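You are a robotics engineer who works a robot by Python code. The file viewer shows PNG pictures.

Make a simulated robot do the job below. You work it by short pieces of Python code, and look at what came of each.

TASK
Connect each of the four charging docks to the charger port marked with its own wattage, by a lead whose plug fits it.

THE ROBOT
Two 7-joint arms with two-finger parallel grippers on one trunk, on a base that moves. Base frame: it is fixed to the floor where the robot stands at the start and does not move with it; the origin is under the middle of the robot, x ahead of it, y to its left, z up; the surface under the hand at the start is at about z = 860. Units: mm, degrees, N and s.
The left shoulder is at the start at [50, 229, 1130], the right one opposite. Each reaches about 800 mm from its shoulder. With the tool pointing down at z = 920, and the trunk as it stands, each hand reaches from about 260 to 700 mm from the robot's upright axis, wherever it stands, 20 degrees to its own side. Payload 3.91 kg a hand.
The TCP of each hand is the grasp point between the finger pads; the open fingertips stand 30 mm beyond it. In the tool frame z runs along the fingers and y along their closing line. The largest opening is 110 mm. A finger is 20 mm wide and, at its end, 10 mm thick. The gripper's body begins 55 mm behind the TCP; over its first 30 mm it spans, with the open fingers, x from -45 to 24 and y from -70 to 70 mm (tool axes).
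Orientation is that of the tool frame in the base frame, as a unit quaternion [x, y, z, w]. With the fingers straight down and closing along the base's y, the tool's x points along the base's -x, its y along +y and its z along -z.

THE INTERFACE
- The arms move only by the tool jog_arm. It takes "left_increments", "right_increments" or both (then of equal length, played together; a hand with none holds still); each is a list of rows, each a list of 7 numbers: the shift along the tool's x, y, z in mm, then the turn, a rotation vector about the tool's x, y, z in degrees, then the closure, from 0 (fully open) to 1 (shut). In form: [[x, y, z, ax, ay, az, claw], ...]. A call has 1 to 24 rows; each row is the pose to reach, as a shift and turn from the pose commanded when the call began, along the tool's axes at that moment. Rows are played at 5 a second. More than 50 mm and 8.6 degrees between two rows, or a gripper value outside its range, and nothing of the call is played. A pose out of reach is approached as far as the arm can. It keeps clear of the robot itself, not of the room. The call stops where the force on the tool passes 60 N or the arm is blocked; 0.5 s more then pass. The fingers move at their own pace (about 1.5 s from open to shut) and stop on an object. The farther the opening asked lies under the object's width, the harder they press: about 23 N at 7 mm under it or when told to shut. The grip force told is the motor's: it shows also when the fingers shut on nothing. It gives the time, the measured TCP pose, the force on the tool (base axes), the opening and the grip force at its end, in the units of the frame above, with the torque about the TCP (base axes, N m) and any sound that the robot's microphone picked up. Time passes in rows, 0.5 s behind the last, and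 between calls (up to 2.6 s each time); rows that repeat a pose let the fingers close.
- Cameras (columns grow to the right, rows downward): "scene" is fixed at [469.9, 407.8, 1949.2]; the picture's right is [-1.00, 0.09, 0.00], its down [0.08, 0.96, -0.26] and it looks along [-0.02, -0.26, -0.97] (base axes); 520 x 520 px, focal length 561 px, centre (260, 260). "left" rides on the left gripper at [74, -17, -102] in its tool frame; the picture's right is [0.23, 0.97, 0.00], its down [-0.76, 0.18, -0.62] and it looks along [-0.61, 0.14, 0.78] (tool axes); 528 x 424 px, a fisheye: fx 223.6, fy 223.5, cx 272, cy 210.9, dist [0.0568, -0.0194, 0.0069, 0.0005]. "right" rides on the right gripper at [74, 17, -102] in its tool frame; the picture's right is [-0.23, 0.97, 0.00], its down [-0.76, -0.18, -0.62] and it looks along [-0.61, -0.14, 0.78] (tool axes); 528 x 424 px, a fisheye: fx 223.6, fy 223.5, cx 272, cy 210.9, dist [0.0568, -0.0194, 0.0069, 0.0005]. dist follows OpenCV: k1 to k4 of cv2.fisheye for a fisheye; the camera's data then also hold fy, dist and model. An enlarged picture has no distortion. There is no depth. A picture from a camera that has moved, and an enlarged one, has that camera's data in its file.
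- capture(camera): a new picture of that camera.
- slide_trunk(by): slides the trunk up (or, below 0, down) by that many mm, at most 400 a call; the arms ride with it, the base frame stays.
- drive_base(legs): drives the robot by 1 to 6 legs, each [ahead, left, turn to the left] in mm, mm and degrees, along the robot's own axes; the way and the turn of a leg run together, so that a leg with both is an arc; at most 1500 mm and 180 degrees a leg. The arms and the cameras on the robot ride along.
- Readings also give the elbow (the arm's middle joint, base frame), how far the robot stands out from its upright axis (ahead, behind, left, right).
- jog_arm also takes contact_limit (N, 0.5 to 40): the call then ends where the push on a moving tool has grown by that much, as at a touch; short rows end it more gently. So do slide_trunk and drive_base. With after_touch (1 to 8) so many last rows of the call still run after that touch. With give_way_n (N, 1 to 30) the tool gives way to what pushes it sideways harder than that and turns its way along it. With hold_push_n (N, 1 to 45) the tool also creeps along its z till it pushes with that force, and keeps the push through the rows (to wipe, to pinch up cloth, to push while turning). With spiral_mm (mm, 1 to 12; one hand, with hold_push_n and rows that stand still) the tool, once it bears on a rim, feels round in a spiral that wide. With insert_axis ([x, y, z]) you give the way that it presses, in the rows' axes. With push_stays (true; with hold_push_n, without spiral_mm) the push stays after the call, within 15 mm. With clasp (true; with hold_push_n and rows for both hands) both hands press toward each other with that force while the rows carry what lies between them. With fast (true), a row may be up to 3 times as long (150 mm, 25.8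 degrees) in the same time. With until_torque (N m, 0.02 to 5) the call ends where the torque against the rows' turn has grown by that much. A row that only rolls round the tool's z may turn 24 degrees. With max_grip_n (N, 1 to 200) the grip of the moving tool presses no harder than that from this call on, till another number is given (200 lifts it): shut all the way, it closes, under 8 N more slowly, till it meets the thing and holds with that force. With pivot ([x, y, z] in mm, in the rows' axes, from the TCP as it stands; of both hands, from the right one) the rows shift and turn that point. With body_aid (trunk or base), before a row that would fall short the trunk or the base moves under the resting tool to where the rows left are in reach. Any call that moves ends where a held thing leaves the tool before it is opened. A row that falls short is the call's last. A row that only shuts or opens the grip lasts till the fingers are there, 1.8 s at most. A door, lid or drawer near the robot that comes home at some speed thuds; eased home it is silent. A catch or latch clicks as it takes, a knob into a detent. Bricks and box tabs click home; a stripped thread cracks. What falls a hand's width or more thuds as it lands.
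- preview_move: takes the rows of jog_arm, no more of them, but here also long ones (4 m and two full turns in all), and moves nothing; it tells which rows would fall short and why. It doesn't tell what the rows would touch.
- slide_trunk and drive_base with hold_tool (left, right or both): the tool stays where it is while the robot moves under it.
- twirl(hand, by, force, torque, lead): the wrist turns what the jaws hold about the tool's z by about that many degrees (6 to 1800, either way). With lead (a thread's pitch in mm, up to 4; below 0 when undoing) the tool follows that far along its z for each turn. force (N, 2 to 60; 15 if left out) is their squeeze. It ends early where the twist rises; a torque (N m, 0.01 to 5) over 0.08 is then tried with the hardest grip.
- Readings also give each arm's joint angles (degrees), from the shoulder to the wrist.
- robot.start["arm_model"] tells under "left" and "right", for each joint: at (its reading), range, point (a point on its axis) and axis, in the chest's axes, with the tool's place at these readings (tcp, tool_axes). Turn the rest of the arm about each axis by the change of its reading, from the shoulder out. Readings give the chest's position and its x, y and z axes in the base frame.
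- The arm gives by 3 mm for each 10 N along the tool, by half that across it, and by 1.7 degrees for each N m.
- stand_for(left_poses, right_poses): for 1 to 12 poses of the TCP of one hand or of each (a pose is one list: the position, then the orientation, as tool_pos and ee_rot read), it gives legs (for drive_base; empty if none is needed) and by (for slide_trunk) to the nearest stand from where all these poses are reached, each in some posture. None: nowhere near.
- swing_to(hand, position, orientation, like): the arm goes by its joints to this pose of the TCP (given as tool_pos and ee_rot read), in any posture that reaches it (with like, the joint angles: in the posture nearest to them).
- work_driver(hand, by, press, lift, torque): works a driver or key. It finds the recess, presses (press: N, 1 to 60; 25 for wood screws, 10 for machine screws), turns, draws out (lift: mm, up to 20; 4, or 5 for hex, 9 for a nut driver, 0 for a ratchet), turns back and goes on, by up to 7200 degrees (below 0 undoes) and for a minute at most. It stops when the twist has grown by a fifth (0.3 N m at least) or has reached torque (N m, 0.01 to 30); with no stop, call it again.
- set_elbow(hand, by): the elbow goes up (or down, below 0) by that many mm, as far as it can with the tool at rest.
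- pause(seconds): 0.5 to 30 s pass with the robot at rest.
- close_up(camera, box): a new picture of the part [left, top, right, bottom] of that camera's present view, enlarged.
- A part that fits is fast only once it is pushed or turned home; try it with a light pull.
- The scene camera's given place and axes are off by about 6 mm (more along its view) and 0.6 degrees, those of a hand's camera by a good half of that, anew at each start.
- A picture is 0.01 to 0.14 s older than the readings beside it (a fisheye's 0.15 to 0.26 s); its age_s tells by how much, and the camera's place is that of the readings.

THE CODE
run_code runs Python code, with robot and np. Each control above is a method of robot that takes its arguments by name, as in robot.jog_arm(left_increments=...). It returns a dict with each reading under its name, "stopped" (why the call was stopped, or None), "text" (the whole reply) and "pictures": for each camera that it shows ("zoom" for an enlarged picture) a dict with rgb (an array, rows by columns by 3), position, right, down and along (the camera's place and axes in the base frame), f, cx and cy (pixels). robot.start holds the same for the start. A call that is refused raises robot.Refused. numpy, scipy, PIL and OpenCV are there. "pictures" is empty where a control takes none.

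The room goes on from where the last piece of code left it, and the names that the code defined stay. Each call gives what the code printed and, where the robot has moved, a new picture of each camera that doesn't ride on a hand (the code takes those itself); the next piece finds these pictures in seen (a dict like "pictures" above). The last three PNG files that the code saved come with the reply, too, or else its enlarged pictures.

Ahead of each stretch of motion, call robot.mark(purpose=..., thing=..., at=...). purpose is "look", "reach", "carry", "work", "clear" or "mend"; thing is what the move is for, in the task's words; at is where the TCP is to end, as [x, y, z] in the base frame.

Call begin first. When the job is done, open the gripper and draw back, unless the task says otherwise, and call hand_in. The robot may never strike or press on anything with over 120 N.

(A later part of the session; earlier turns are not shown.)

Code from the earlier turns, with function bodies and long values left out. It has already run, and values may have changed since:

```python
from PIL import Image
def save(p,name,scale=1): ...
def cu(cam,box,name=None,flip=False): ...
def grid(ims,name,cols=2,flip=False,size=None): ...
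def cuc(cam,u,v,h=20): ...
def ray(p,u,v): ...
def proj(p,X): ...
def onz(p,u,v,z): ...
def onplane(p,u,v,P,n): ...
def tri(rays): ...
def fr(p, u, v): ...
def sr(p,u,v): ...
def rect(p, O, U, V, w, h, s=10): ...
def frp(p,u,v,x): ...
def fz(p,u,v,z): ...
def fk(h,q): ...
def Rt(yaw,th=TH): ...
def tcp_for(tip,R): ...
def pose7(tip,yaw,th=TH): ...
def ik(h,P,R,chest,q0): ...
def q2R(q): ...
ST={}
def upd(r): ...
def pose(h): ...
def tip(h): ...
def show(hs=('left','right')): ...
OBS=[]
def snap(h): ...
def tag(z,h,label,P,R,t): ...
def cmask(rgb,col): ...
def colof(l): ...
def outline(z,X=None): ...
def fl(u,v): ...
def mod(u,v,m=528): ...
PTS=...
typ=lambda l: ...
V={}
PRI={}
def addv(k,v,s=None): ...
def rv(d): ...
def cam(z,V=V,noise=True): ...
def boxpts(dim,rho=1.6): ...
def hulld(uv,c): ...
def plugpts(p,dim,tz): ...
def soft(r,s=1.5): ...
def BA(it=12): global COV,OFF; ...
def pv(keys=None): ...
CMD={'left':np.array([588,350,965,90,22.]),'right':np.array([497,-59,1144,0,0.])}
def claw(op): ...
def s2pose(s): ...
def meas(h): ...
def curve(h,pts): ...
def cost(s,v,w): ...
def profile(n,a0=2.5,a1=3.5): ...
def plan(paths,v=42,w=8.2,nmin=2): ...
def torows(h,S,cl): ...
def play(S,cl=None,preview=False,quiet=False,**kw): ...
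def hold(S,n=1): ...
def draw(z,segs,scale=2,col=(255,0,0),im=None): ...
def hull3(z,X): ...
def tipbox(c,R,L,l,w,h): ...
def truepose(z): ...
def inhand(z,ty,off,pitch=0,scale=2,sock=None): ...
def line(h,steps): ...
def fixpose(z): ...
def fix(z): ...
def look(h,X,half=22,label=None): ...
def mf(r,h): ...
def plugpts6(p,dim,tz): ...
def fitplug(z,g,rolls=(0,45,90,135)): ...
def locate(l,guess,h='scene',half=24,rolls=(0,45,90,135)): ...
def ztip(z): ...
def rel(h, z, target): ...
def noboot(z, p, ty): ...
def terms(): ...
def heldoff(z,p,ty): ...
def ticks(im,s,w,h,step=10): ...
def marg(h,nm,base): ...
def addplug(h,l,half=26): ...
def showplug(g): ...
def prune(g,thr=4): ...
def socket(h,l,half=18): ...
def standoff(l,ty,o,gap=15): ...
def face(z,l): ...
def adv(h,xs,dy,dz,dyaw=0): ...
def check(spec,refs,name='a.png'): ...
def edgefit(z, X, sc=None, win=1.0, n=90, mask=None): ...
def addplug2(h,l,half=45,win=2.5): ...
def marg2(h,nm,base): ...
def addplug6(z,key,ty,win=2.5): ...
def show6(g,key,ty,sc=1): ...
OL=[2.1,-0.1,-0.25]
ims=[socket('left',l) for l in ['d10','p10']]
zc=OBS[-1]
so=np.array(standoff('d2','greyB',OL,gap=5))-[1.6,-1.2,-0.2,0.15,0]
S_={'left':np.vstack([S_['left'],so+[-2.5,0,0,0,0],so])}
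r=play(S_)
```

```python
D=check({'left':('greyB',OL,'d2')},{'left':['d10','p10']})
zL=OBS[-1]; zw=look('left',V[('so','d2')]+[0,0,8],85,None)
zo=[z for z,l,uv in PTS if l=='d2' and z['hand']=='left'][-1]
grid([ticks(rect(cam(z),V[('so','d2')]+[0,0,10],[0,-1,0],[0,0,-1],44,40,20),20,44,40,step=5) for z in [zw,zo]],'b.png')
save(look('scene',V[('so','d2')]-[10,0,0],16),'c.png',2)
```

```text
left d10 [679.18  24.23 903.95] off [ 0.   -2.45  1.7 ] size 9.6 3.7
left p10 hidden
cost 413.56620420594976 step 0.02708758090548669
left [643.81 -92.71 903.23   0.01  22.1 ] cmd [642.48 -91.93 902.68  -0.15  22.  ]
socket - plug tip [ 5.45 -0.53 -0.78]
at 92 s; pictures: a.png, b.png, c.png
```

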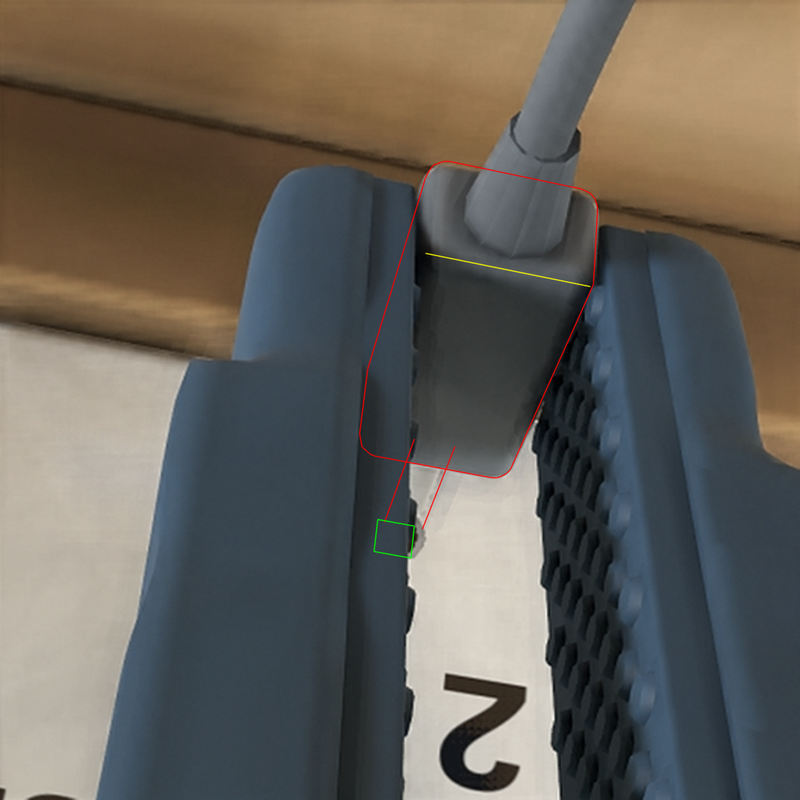

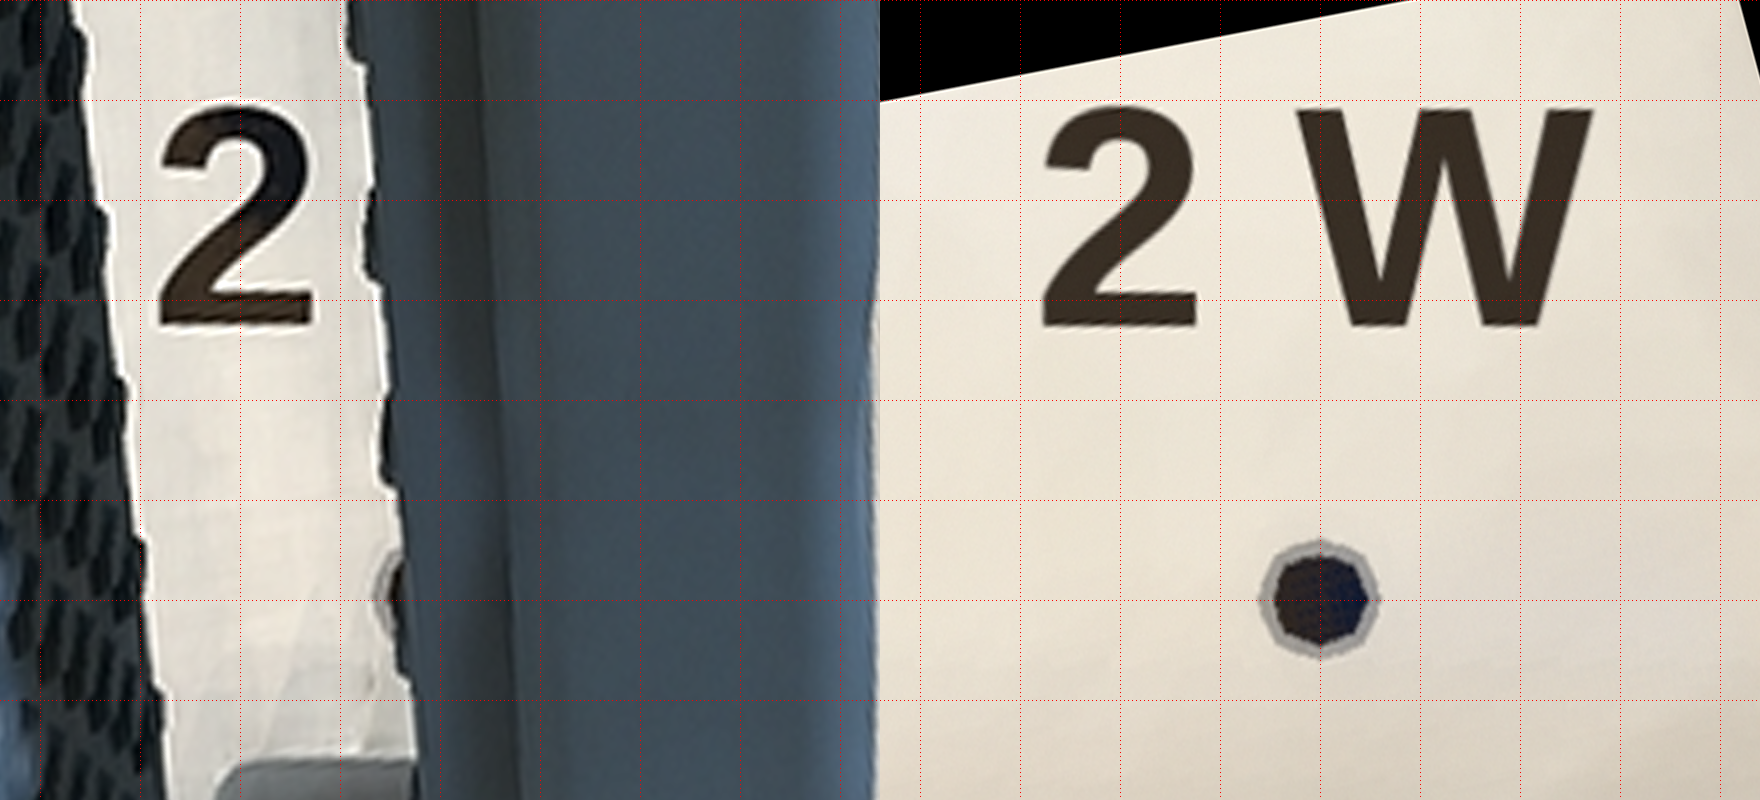

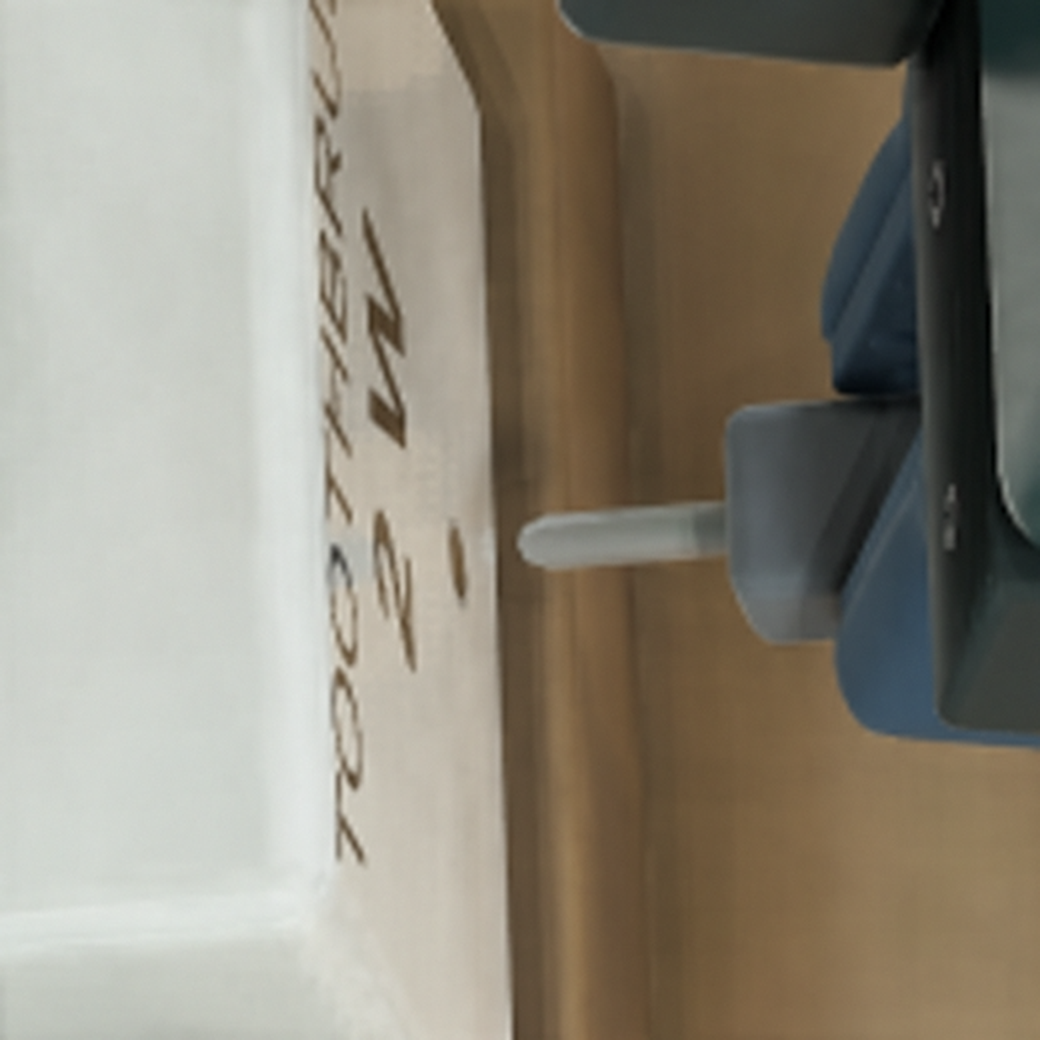

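```python
zp=look('left',V[('so','d2')]-[6,0,0],14); im=zp['rgb'].astype(float); lo,hi=np.percentile(im,[45,99.5]); 
e=Image.fromarray(np.clip((im-110)/(235-110)*255,0,255).astype(np.uint8)).resize((1056,1056),Image.BICUBIC)
b,T=inhand(zp,'greyB',OL,sock='d2'); grid([e,b],'a.png',2,size=900)
fR=robot.capture(camera='right')['pictures']['right']; print(proj(fR,V[('so','d2')])); 
try:
    zq=look('right',V[('so','d2')]-[6,0,0],14); save(zq,'b.png',2)
except Exception as ex: print(ex); save(fR,'b.png',2)
zs=look('scene',V[('so','d2')]-[10,0,0],16)
ticks(rect(cam(zs),V[('so','d2')]-[10,0,0],[-1,0,0],[0,1,0],44,24,24),24,44,24,step=2).save('c.png')
```

```text
socket - plug tip [ 5.45 -0.53 -0.78]
[447.63  37.2 ]
at 92 s; pictures: a.png, b.png, c.png
```

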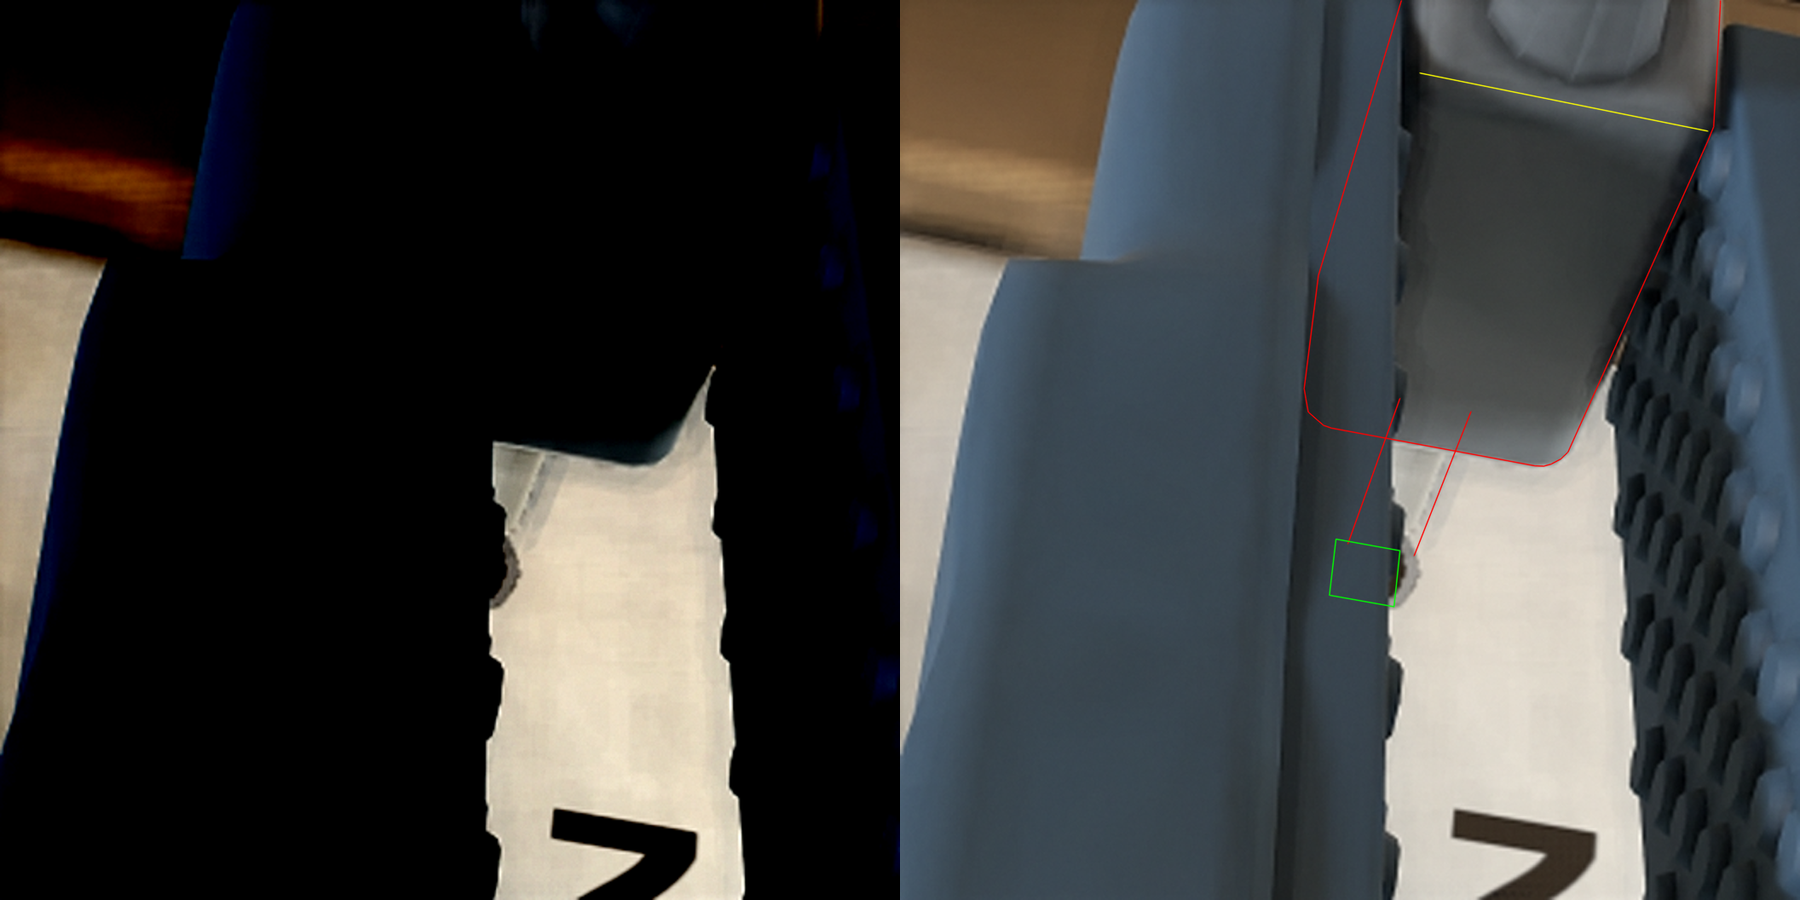

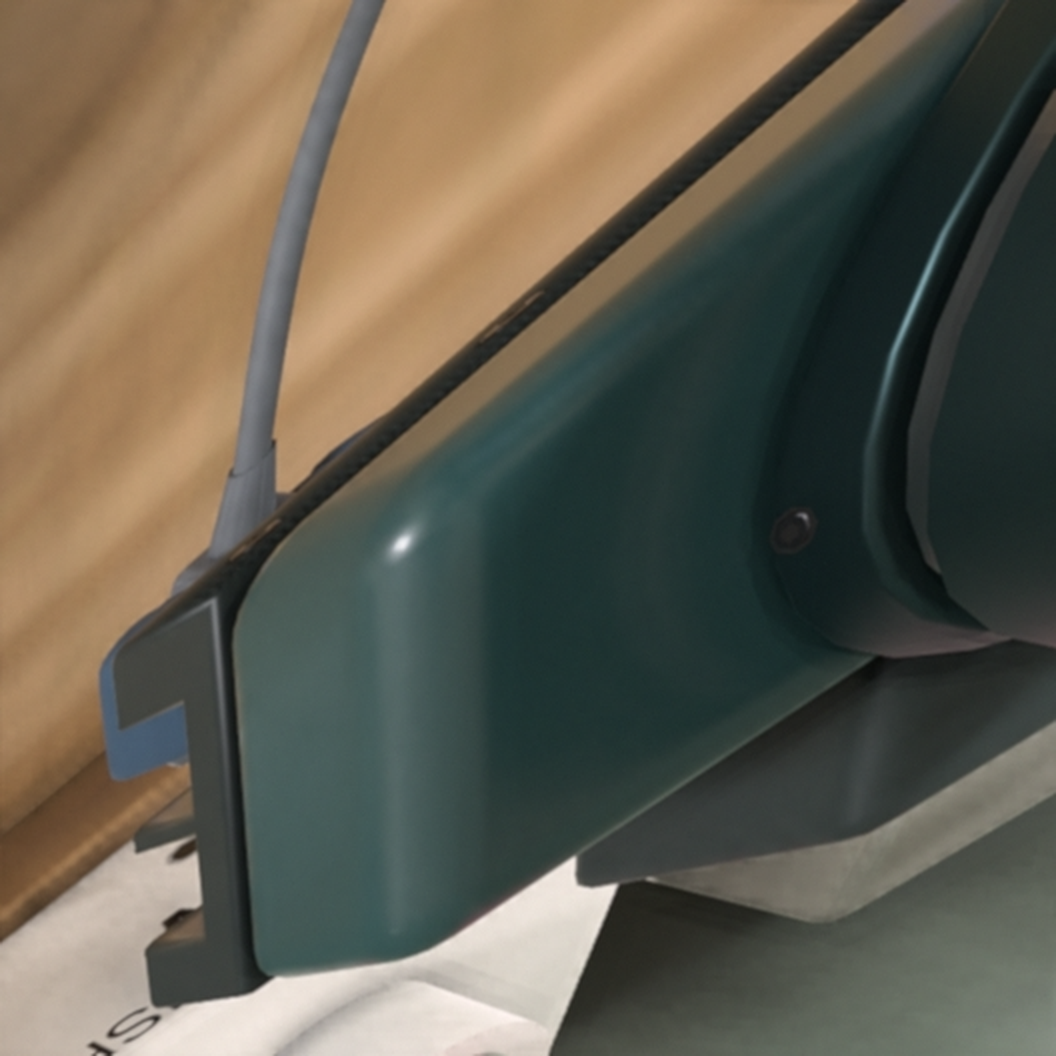

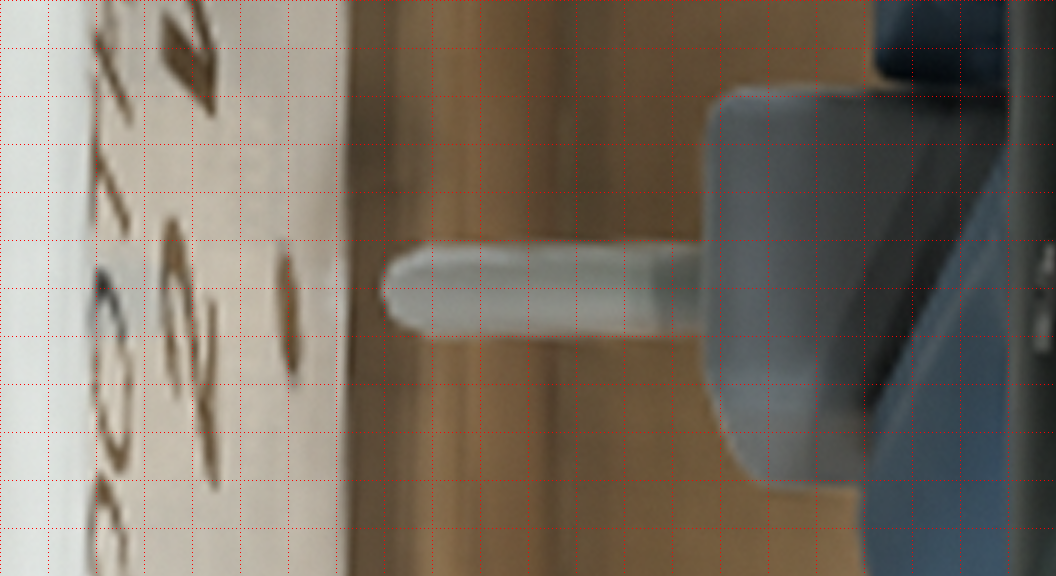

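```python
zs2=look('scene',V[('so','p10')]-[10,0,0],32)
a=ticks(rect(cam(zs2),V[('so','p10')]-[10,0,0],[-1,0,0],[0,1,0],50,112,12),12,50,112,step=6)
zs3=look('scene',V[('so','d10')]-[10,0,0],32)
b=ticks(rect(cam(zs3),V[('so','d10')]-[10,0,0],[-1,0,0],[0,1,0],50,112,12),12,50,112,step=6)
zs4=look('scene',V[('so','d2')]-[10,0,0],32)
c_=ticks(rect(cam(zs4),V[('so','d2')]-[10,0,0],[-1,0,0],[0,1,0],50,112,12),12,50,112,step=6)
grid([a,b,c_],'a.png',3); print(cam(zs2)['position'])
```

```text
[ 492.79  400.55 1974.49]
at 92 s; pictures: a.png
```

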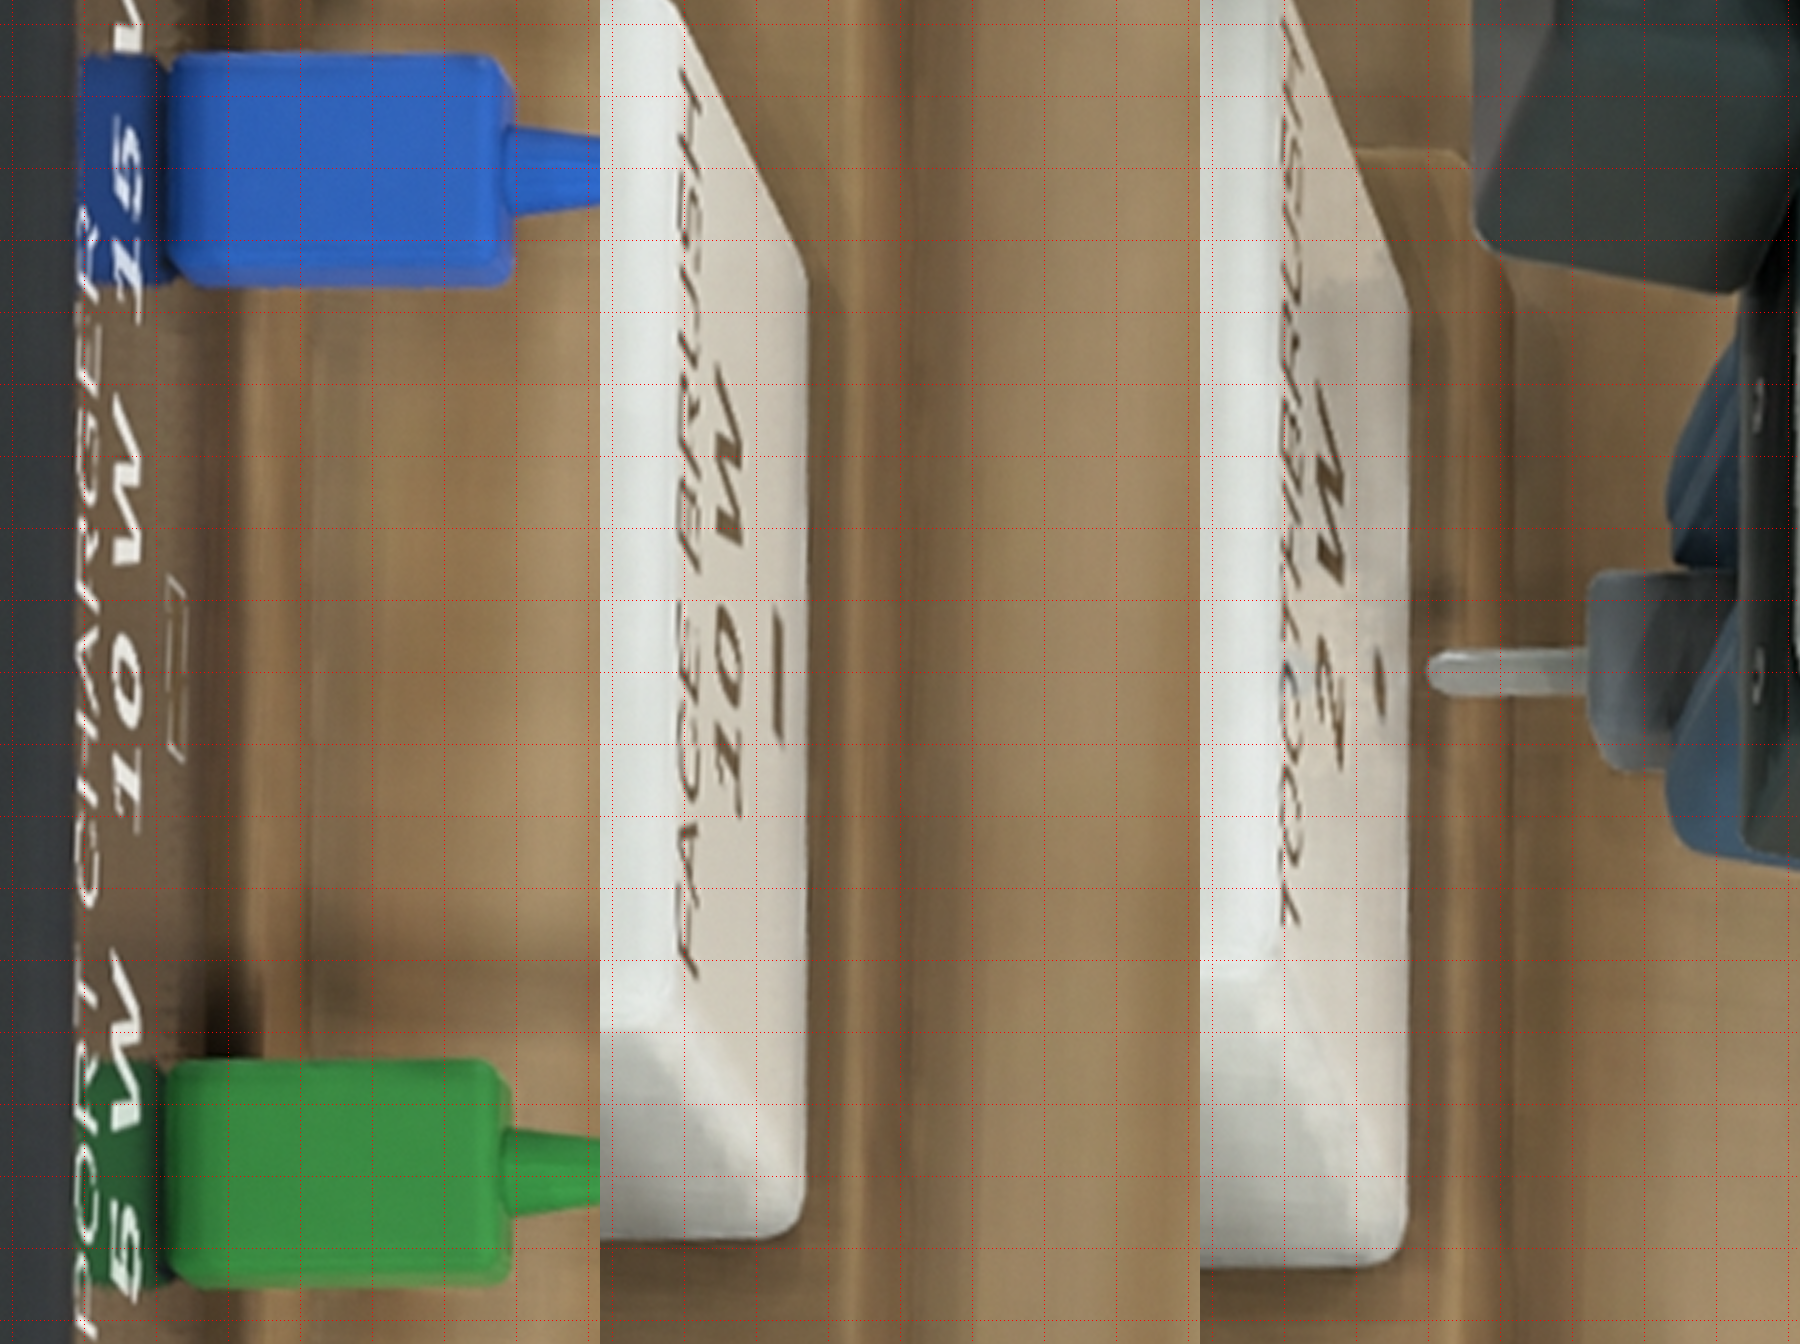

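```python
zq=look('right',V[('so','d2')]-[25,0,0],10); print(cam(zq)['position'],zq['f'])
ticks(rect(cam(zq),V[('so','d2')]-[28,0,0],[-1,0,0],[0,1,0],72,28,22),22,72,28,step=2).save('a.png')
zp=look('left',V[('so','d2')]-[25,0,0],50); print(cam(zp)['position'])
ticks(rect(cam(zp),V[('so','d2')]-[28,0,0],[-1,0,0],[0,1,0],72,28,22),22,72,28,step=2).save('b.png')
zs=look('scene',V[('so','d2')]-[25,0,0],22)
ticks(rect(cam(zs),V[('so','d2')]-[28,0,0],[-1,0,0],[0,1,0],72,28,22),22,72,28,step=2).save('c.png')
```

```text
[ 452.71 -271.43 1197.92] 513.0
[ 526.66 -112.48  994.81]
at 92 s; pictures: a.png, b.png, c.png
```

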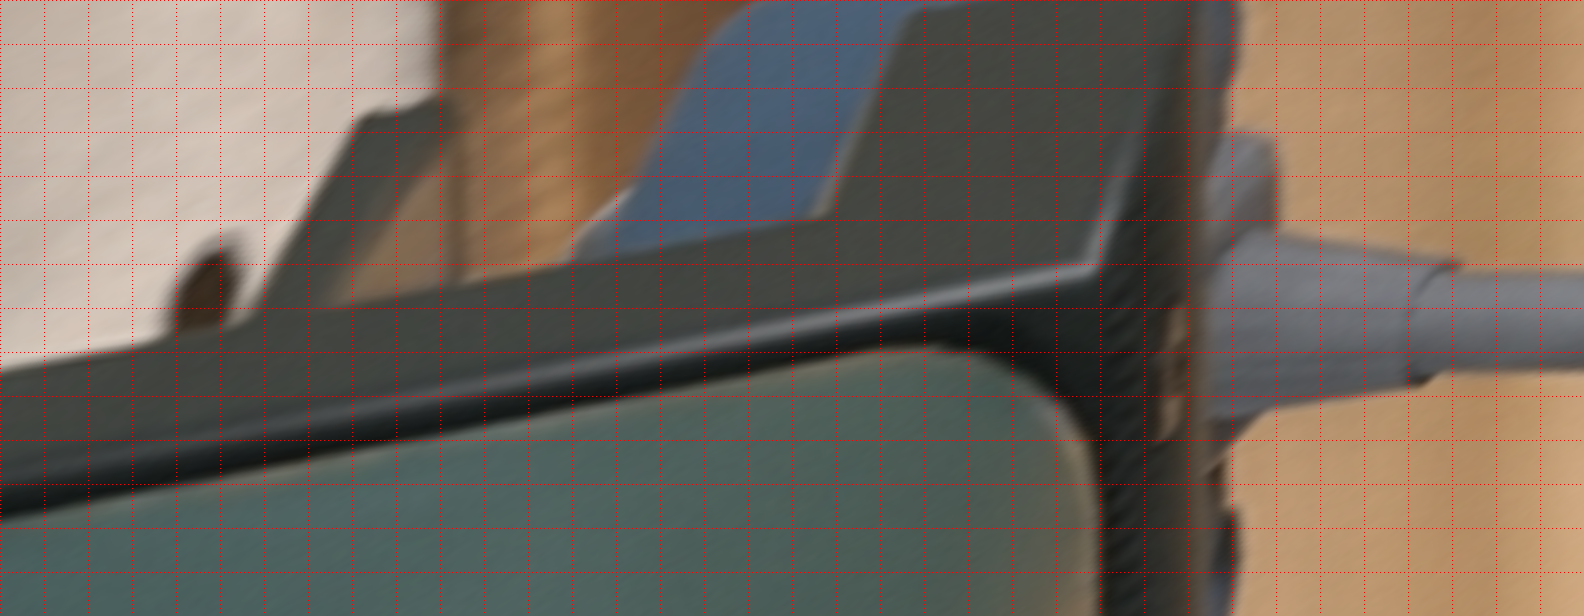

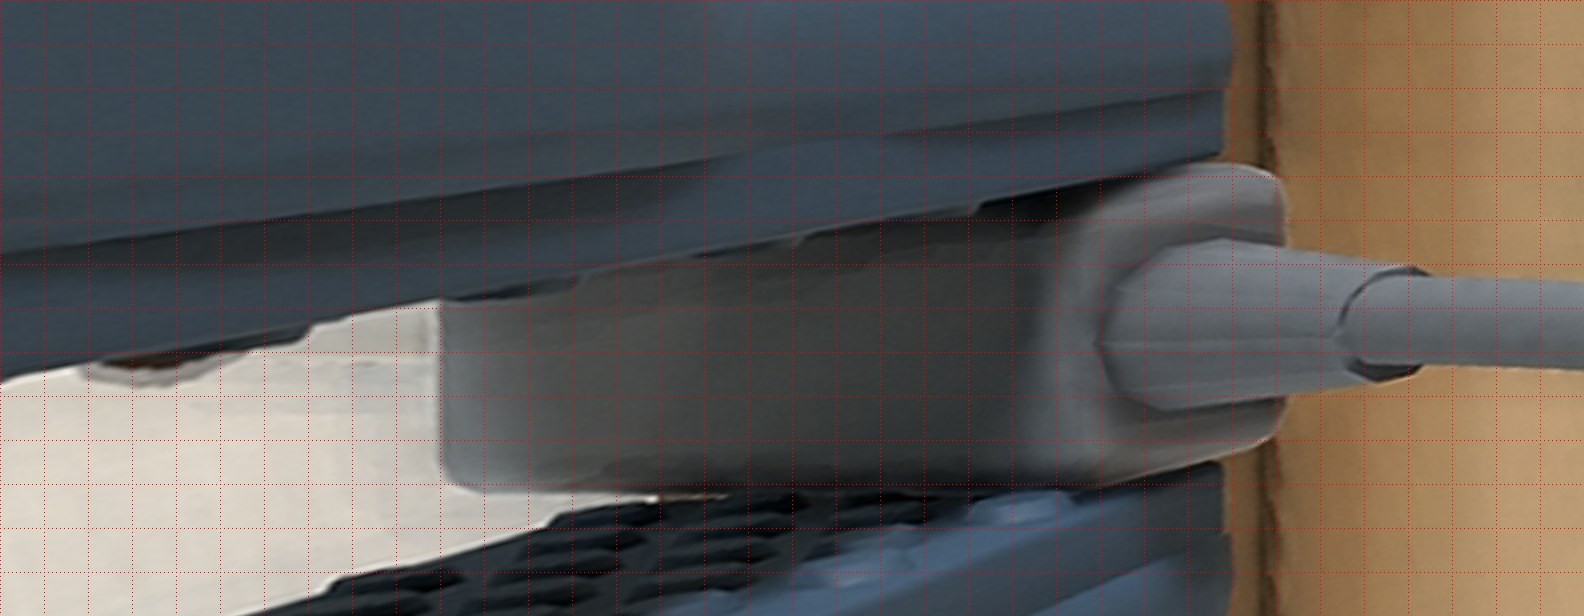

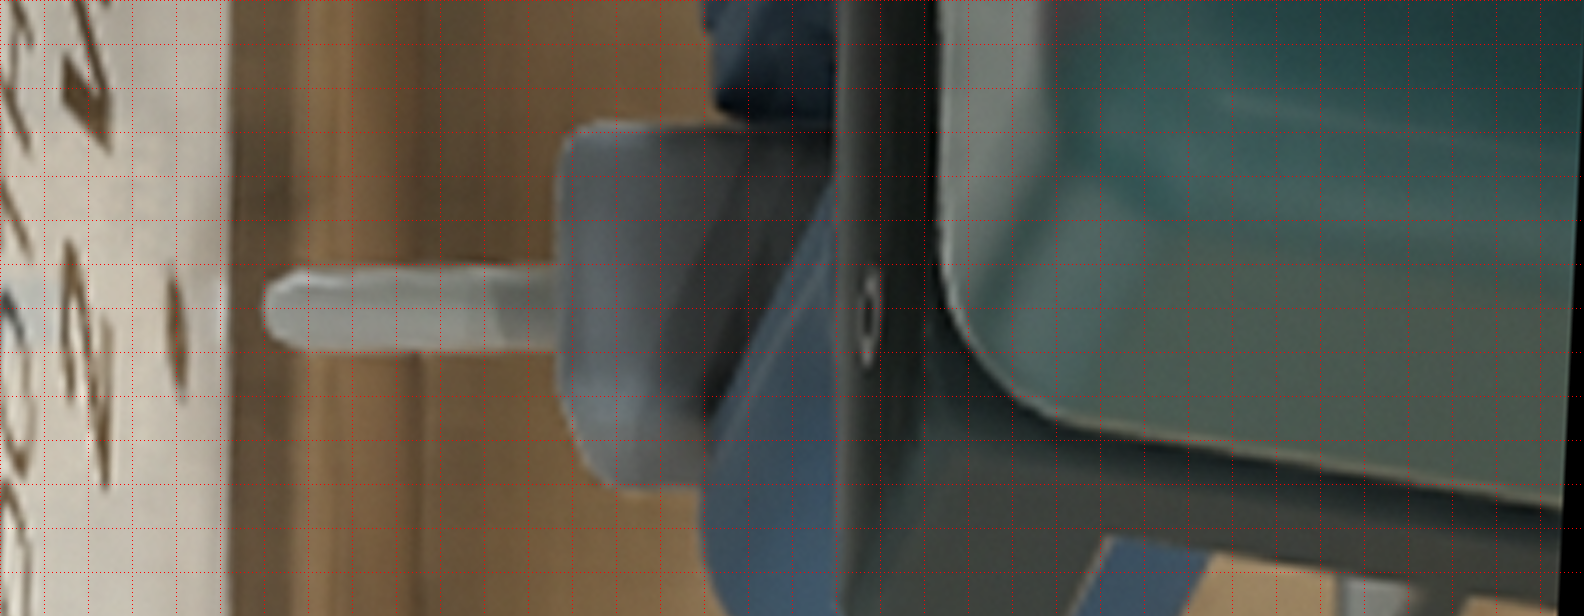

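```python
print(robot.capture(camera='left')['text'],robot.capture(camera='left')['taken'],robot.capture(camera='scene')['taken'])
r=upd(robot.pause(seconds=0.5)); show(('left',))
zp2=look('left',V[('so','d2')]-[25,0,0],50); zs5=look('scene',V[('so','d2')]-[25,0,0],22)
zp2['t']=zp['t']
print(zp2['P']-zp['P'])
zp3=dict(zp); zp3['rgb']=zp2['rgb']; print(zp['cx'],zp2['cx'],zp['cy'],zp2['cy'],zp['f'],zp2['f'])
zp3.update(cx=zp2['cx'],cy=zp2['cy'],f=zp2['f'])
ticks(rect(cam(zp3),V[('so','d2')]-[28,0,0],[-1,0,0],[0,1,0],72,28,22),22,72,28,step=2).save('b.png')
ticks(rect(cam(zs5),V[('so','d2')]-[28,0,0],[-1,0,0],[0,1,0],72,28,22),22,72,28,step=2).save('c.png')
```

```text
taken  
t 92.7 stopped: None
left tip [644.91 -94.   904.31] yaw -0.0 th 22.1 roll 0.0 F [-0.8, 0.9, -0.1] T [0.01, -0.02, -0.02] open 12.4 grip 23.0 q [  80    2 -106   75   63  -62   69]
[-0.29 -0.17 -0.09]
280.3 280.3 408.2 402.5 1125.2 1125.2
at 93 s; pictures: scene, b.png, c.png
```

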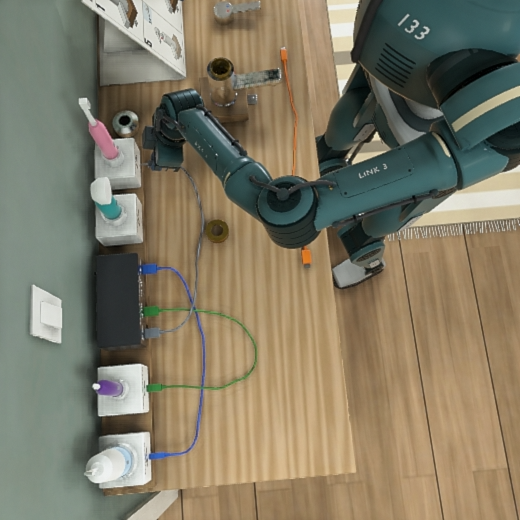

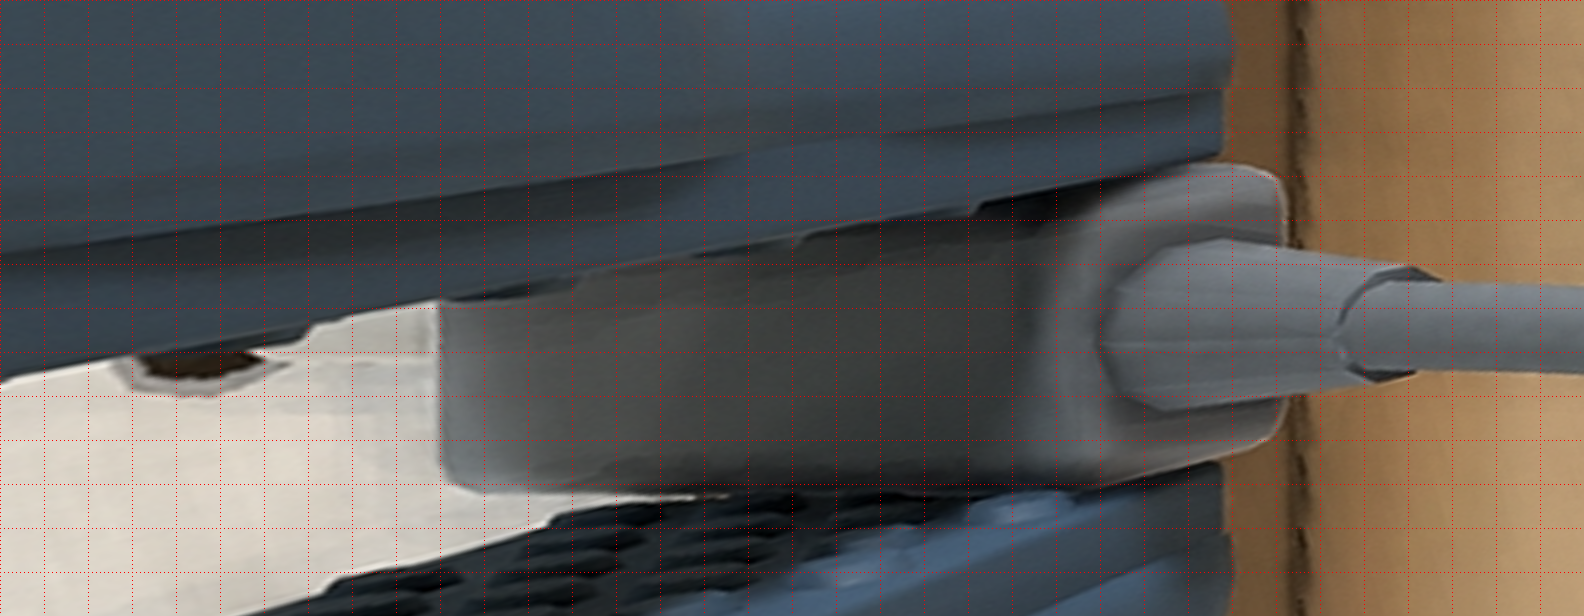

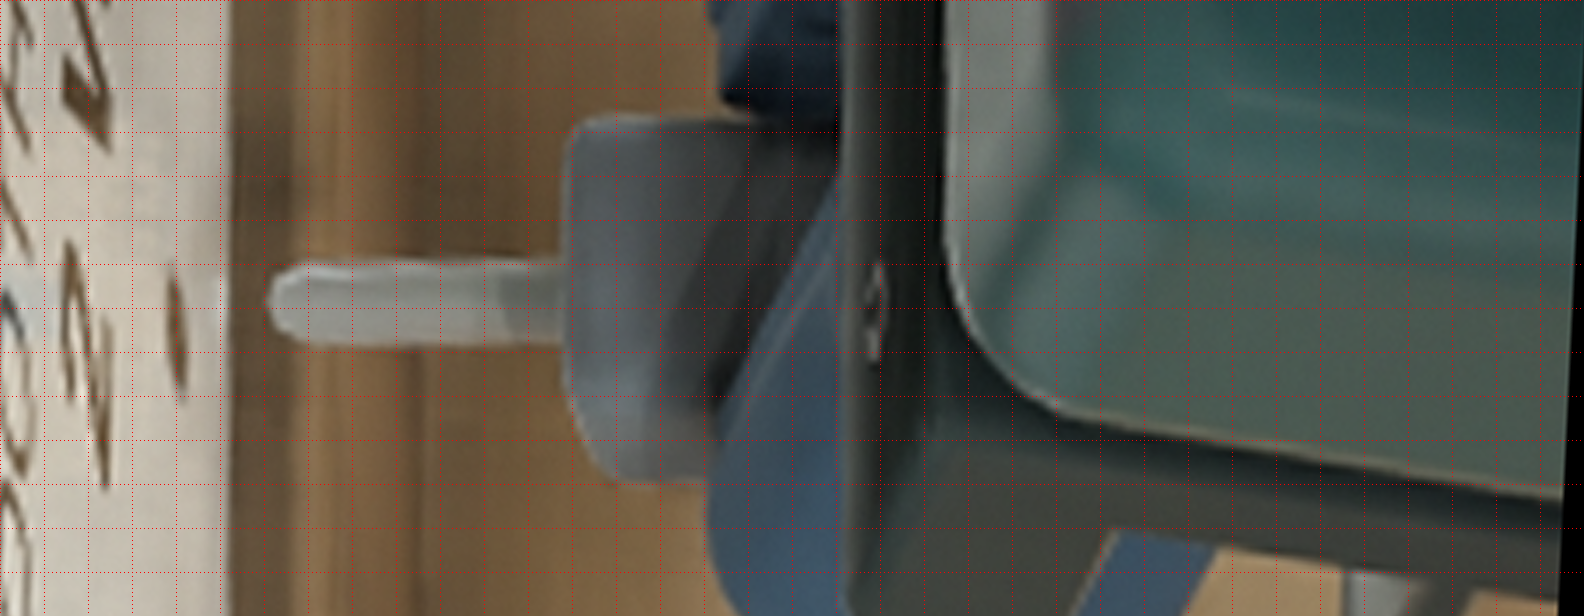

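```python
PRI[('n','left',92.2)]=(np.zeros(6),np.array([3,3,3,.1,.1,.1]))
robot.mark(purpose='work',thing='grey lead, pin plug into the 2 W dock',at=[652,-93,930])
r=play(hold({'left':adv('left',[0.8,1.8,3,4.3,5.8,7.5,9.5,12,14.5,17,19,21,22.4,23.4],0.7,-1.3)},2),contact_limit=15); print(mf(r,'left'))
if 'snap' in r['text'] and not r['stopped']:
    robot.mark(purpose='work',thing='grey lead, light pull on the pin plug',at=[652,-93,930])
    r=play(hold({'left':adv('left',[-3.3,-5.7,-6.6],0,0)},2)); print(mf(r,'left'))
```

```text
["left joints allow a turn about the tool's z of: [240.0, -150.0]", 'heard: snap']
t 96.1 stopped: None
left tip [662.98 -92.71 902.02] yaw -0.1 th 21.7 roll 0.0 F [-10.0, 1.2, 3.7] T [0.05, 0.12, 0.08] open 12.4 grip 22.5 q [  79    0 -105   68   65  -61   64]
   meas-cmd [-2.9  -1.48  0.65  0.04 -0.32]
[-9.55, 1.6, 3.5]
["left joints allow a turn about the tool's z of: [240.0, -150.0]"]
t 97.2 stopped: None
left tip [662.92 -92.66 901.86] yaw -0.0 th 22.4 roll -0.1 F [5.6, -1.4, -1.6] T [-0.05, -0.09, -0.07] open 12.4 grip 23.3 q [  79    0 -105   69   64  -61   65]
   meas-cmd [ 3.63 -1.43  0.48  0.13  0.37]
[4.42, -1.76, -0.3]
at 97 s; pictures: scene
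```

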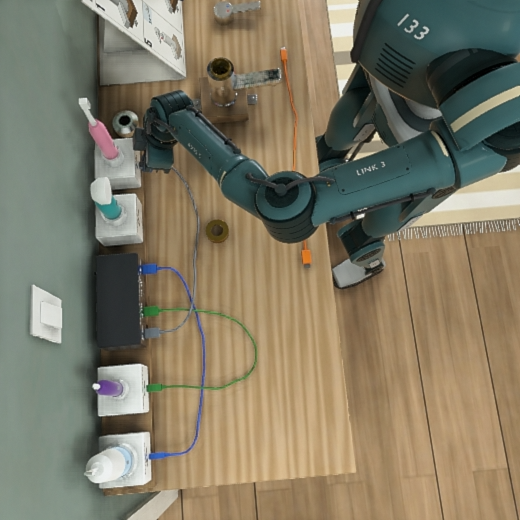

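```python
zs=look('scene',V[('so','d2')]-[25,0,0],22)
ticks(rect(cam(zs),V[('so','d2')]-[10,0,0],[-1,0,0],[0,1,0],50,28,22),22,50,28,step=2).save('c.png')
D=check({'left':('greyB',OL,'d2')},{'left':['d10']})
```

```text
left d10 [679.34  28.1  901.57] off [ 0.    1.5  -0.71] size 9.85 3.8
cost 400.4474238192465 step 0.2650764607062219
left [663.01 -93.17 902.34  -0.07  22.37] cmd [659.28 -91.23 901.38  -0.15  22.  ]
socket - plug tip [-13.99   0.14  -0.06]
at 97 s; pictures: c.png, a.png
```

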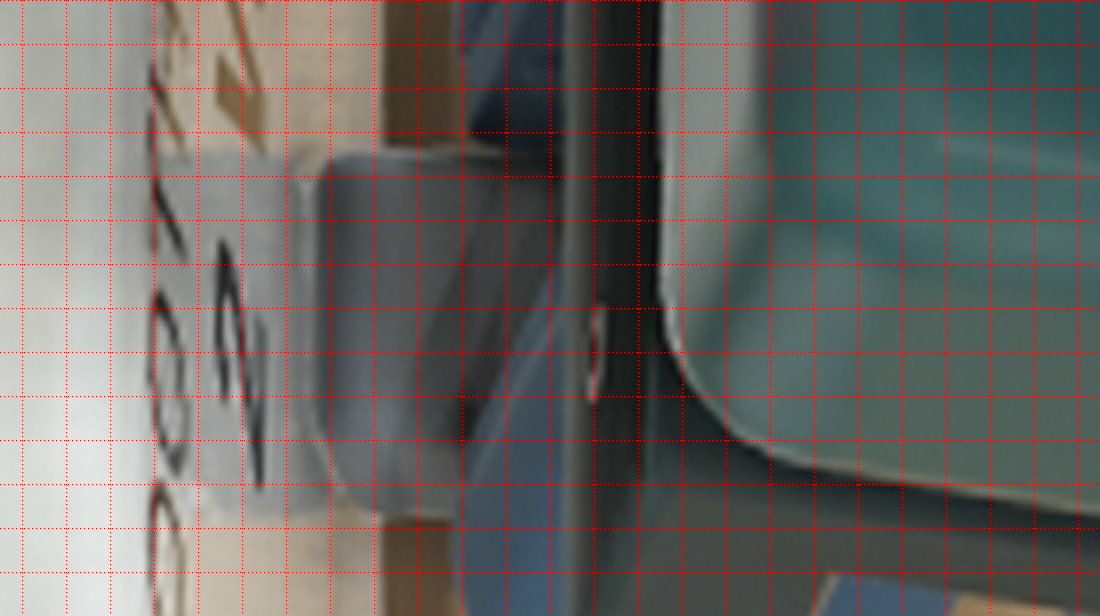

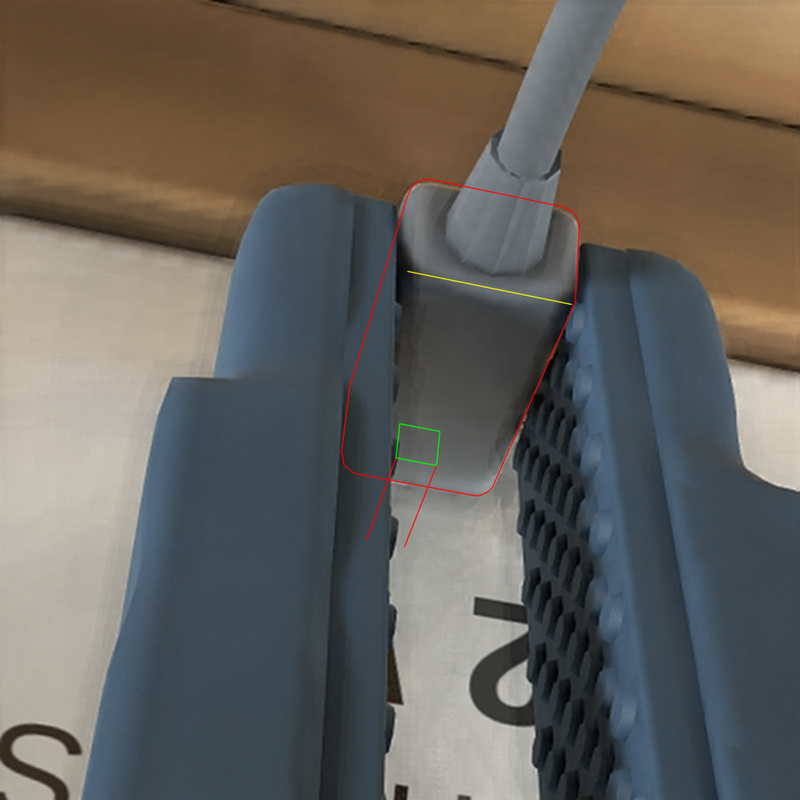

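```python
oA=V[('pl','orA')]; pO,im,zo=locate('orA',oA,rolls=(0,)); print(oA); im.save('a.png')
tgt=np.array([oA[0]-2.0,oA[1]+1.2,866.5,oA[2],22])
S_=plan({'left':[[648,-91,930,0,22],[590,-40,985,20,22],[400,105,965,80,22],[tgt[0],tgt[1],905,tgt[3],22],tgt]})
r=play(hold(S_,1),preview=True); print(S_['left'])
```

```text
orA scene [352.55 119.77  90.06   6.41] cost 55.8
[352.54 121.26  89.77]
17 rows: every row is in reach
[[655.2  -90.36 910.23   0.21  22.  ]
 [641.18 -82.45 930.08   3.36  22.  ]
 [617.   -64.17 950.15  10.65  22.  ]
 [593.37 -45.12 961.79  18.3   22.  ]
 [569.88 -26.23 968.55  25.96  22.  ]
 [546.14  -7.48 971.94  33.61  22.  ]
 [522.09  11.14 972.84  41.26  22.  ]
 [497.71  29.62 971.64  48.92  22.  ]
 [472.92  47.95 968.39  56.57  22.  ]
 [447.56  66.08 962.84  64.23  22.  ]
 [421.29  83.91 954.15  71.88  22.  ]
 [393.3  101.16 939.7   79.53  22.  ]
 [366.74 115.34 915.33  86.17  22.  ]
 [353.92 121.14 890.12  89.07  22.  ]
 [350.77 122.38 872.88  89.72  22.  ]
 [350.54 122.46 866.5   89.77  22.  ]]
at 97 s; pictures: scene, a.png
```

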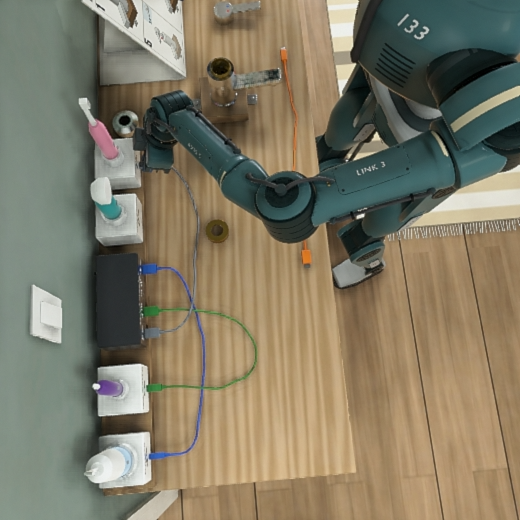

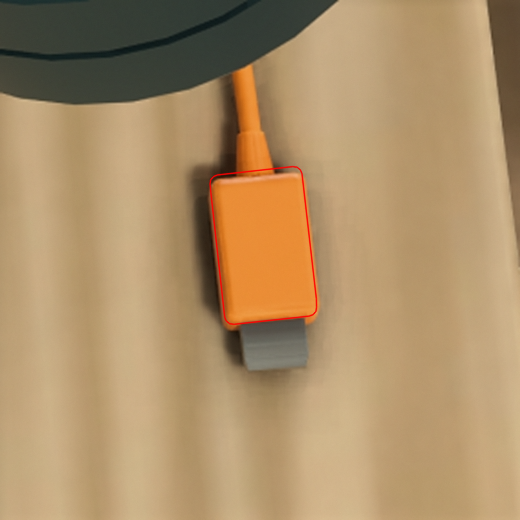

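```python
robot.mark(purpose='clear',thing='grey lead, pin plug',at=[652,-93,930])
r=play({'left':CMD['left'][None]},{'left':claw(34)},quiet=True)
robot.mark(purpose='reach',thing='orange lead, charger plug',at=[353,110,893])
r=play(hold(S_,2))
```

```text
["left joints allow a turn about the tool's z of: [240.0, -150.0]"]
["left joints allow a turn about the tool's z of: [360.0, -20.0]"]
t 102.1 stopped: None
left tip [351.36 122.01 865.67] yaw 89.8 th 21.9 roll -0.0 F [0.8, 1.4, 0.5] T [0.0, 0.0, 0.02] open 33.7 grip 0.1 q [  70   40 -112  126   51  -94  170]
   meas-cmd [ 0.81 -0.45 -0.83  0.05 -0.06]
at 102 s; pictures: scene
```

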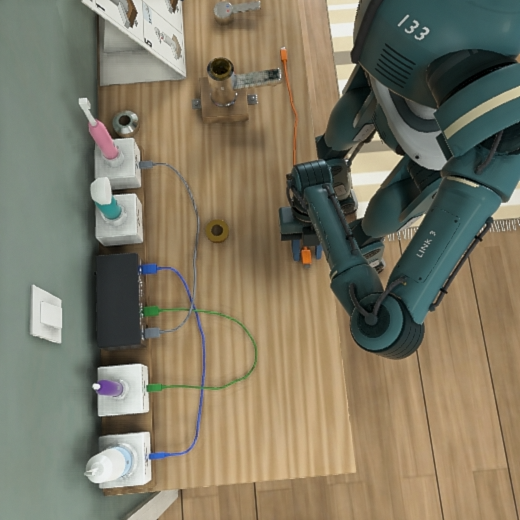

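```python
zL=addplug2('left','orA',win=3.5); BA(6)
oL=heldoff(zL,np.r_[V[('pl','orA')],0],'A'); print(ztip(zL),oL,V[('pl','orA')],CMD['left'],ST['left_elbow']); showplug(zL).resize((1056,1056)).save('a.png')
```

```text
cost 406.1215532286055 step 0.05363649049263189
[351.37 121.57 865.71  89.8   21.93] [-0.16 -1.14 -1.22] [352.51 121.41  89.75] [350.54 122.46 866.5   89.77  22.  ] [281.7, 313.0, 1173.3]
at 102 s; pictures: a.png
```

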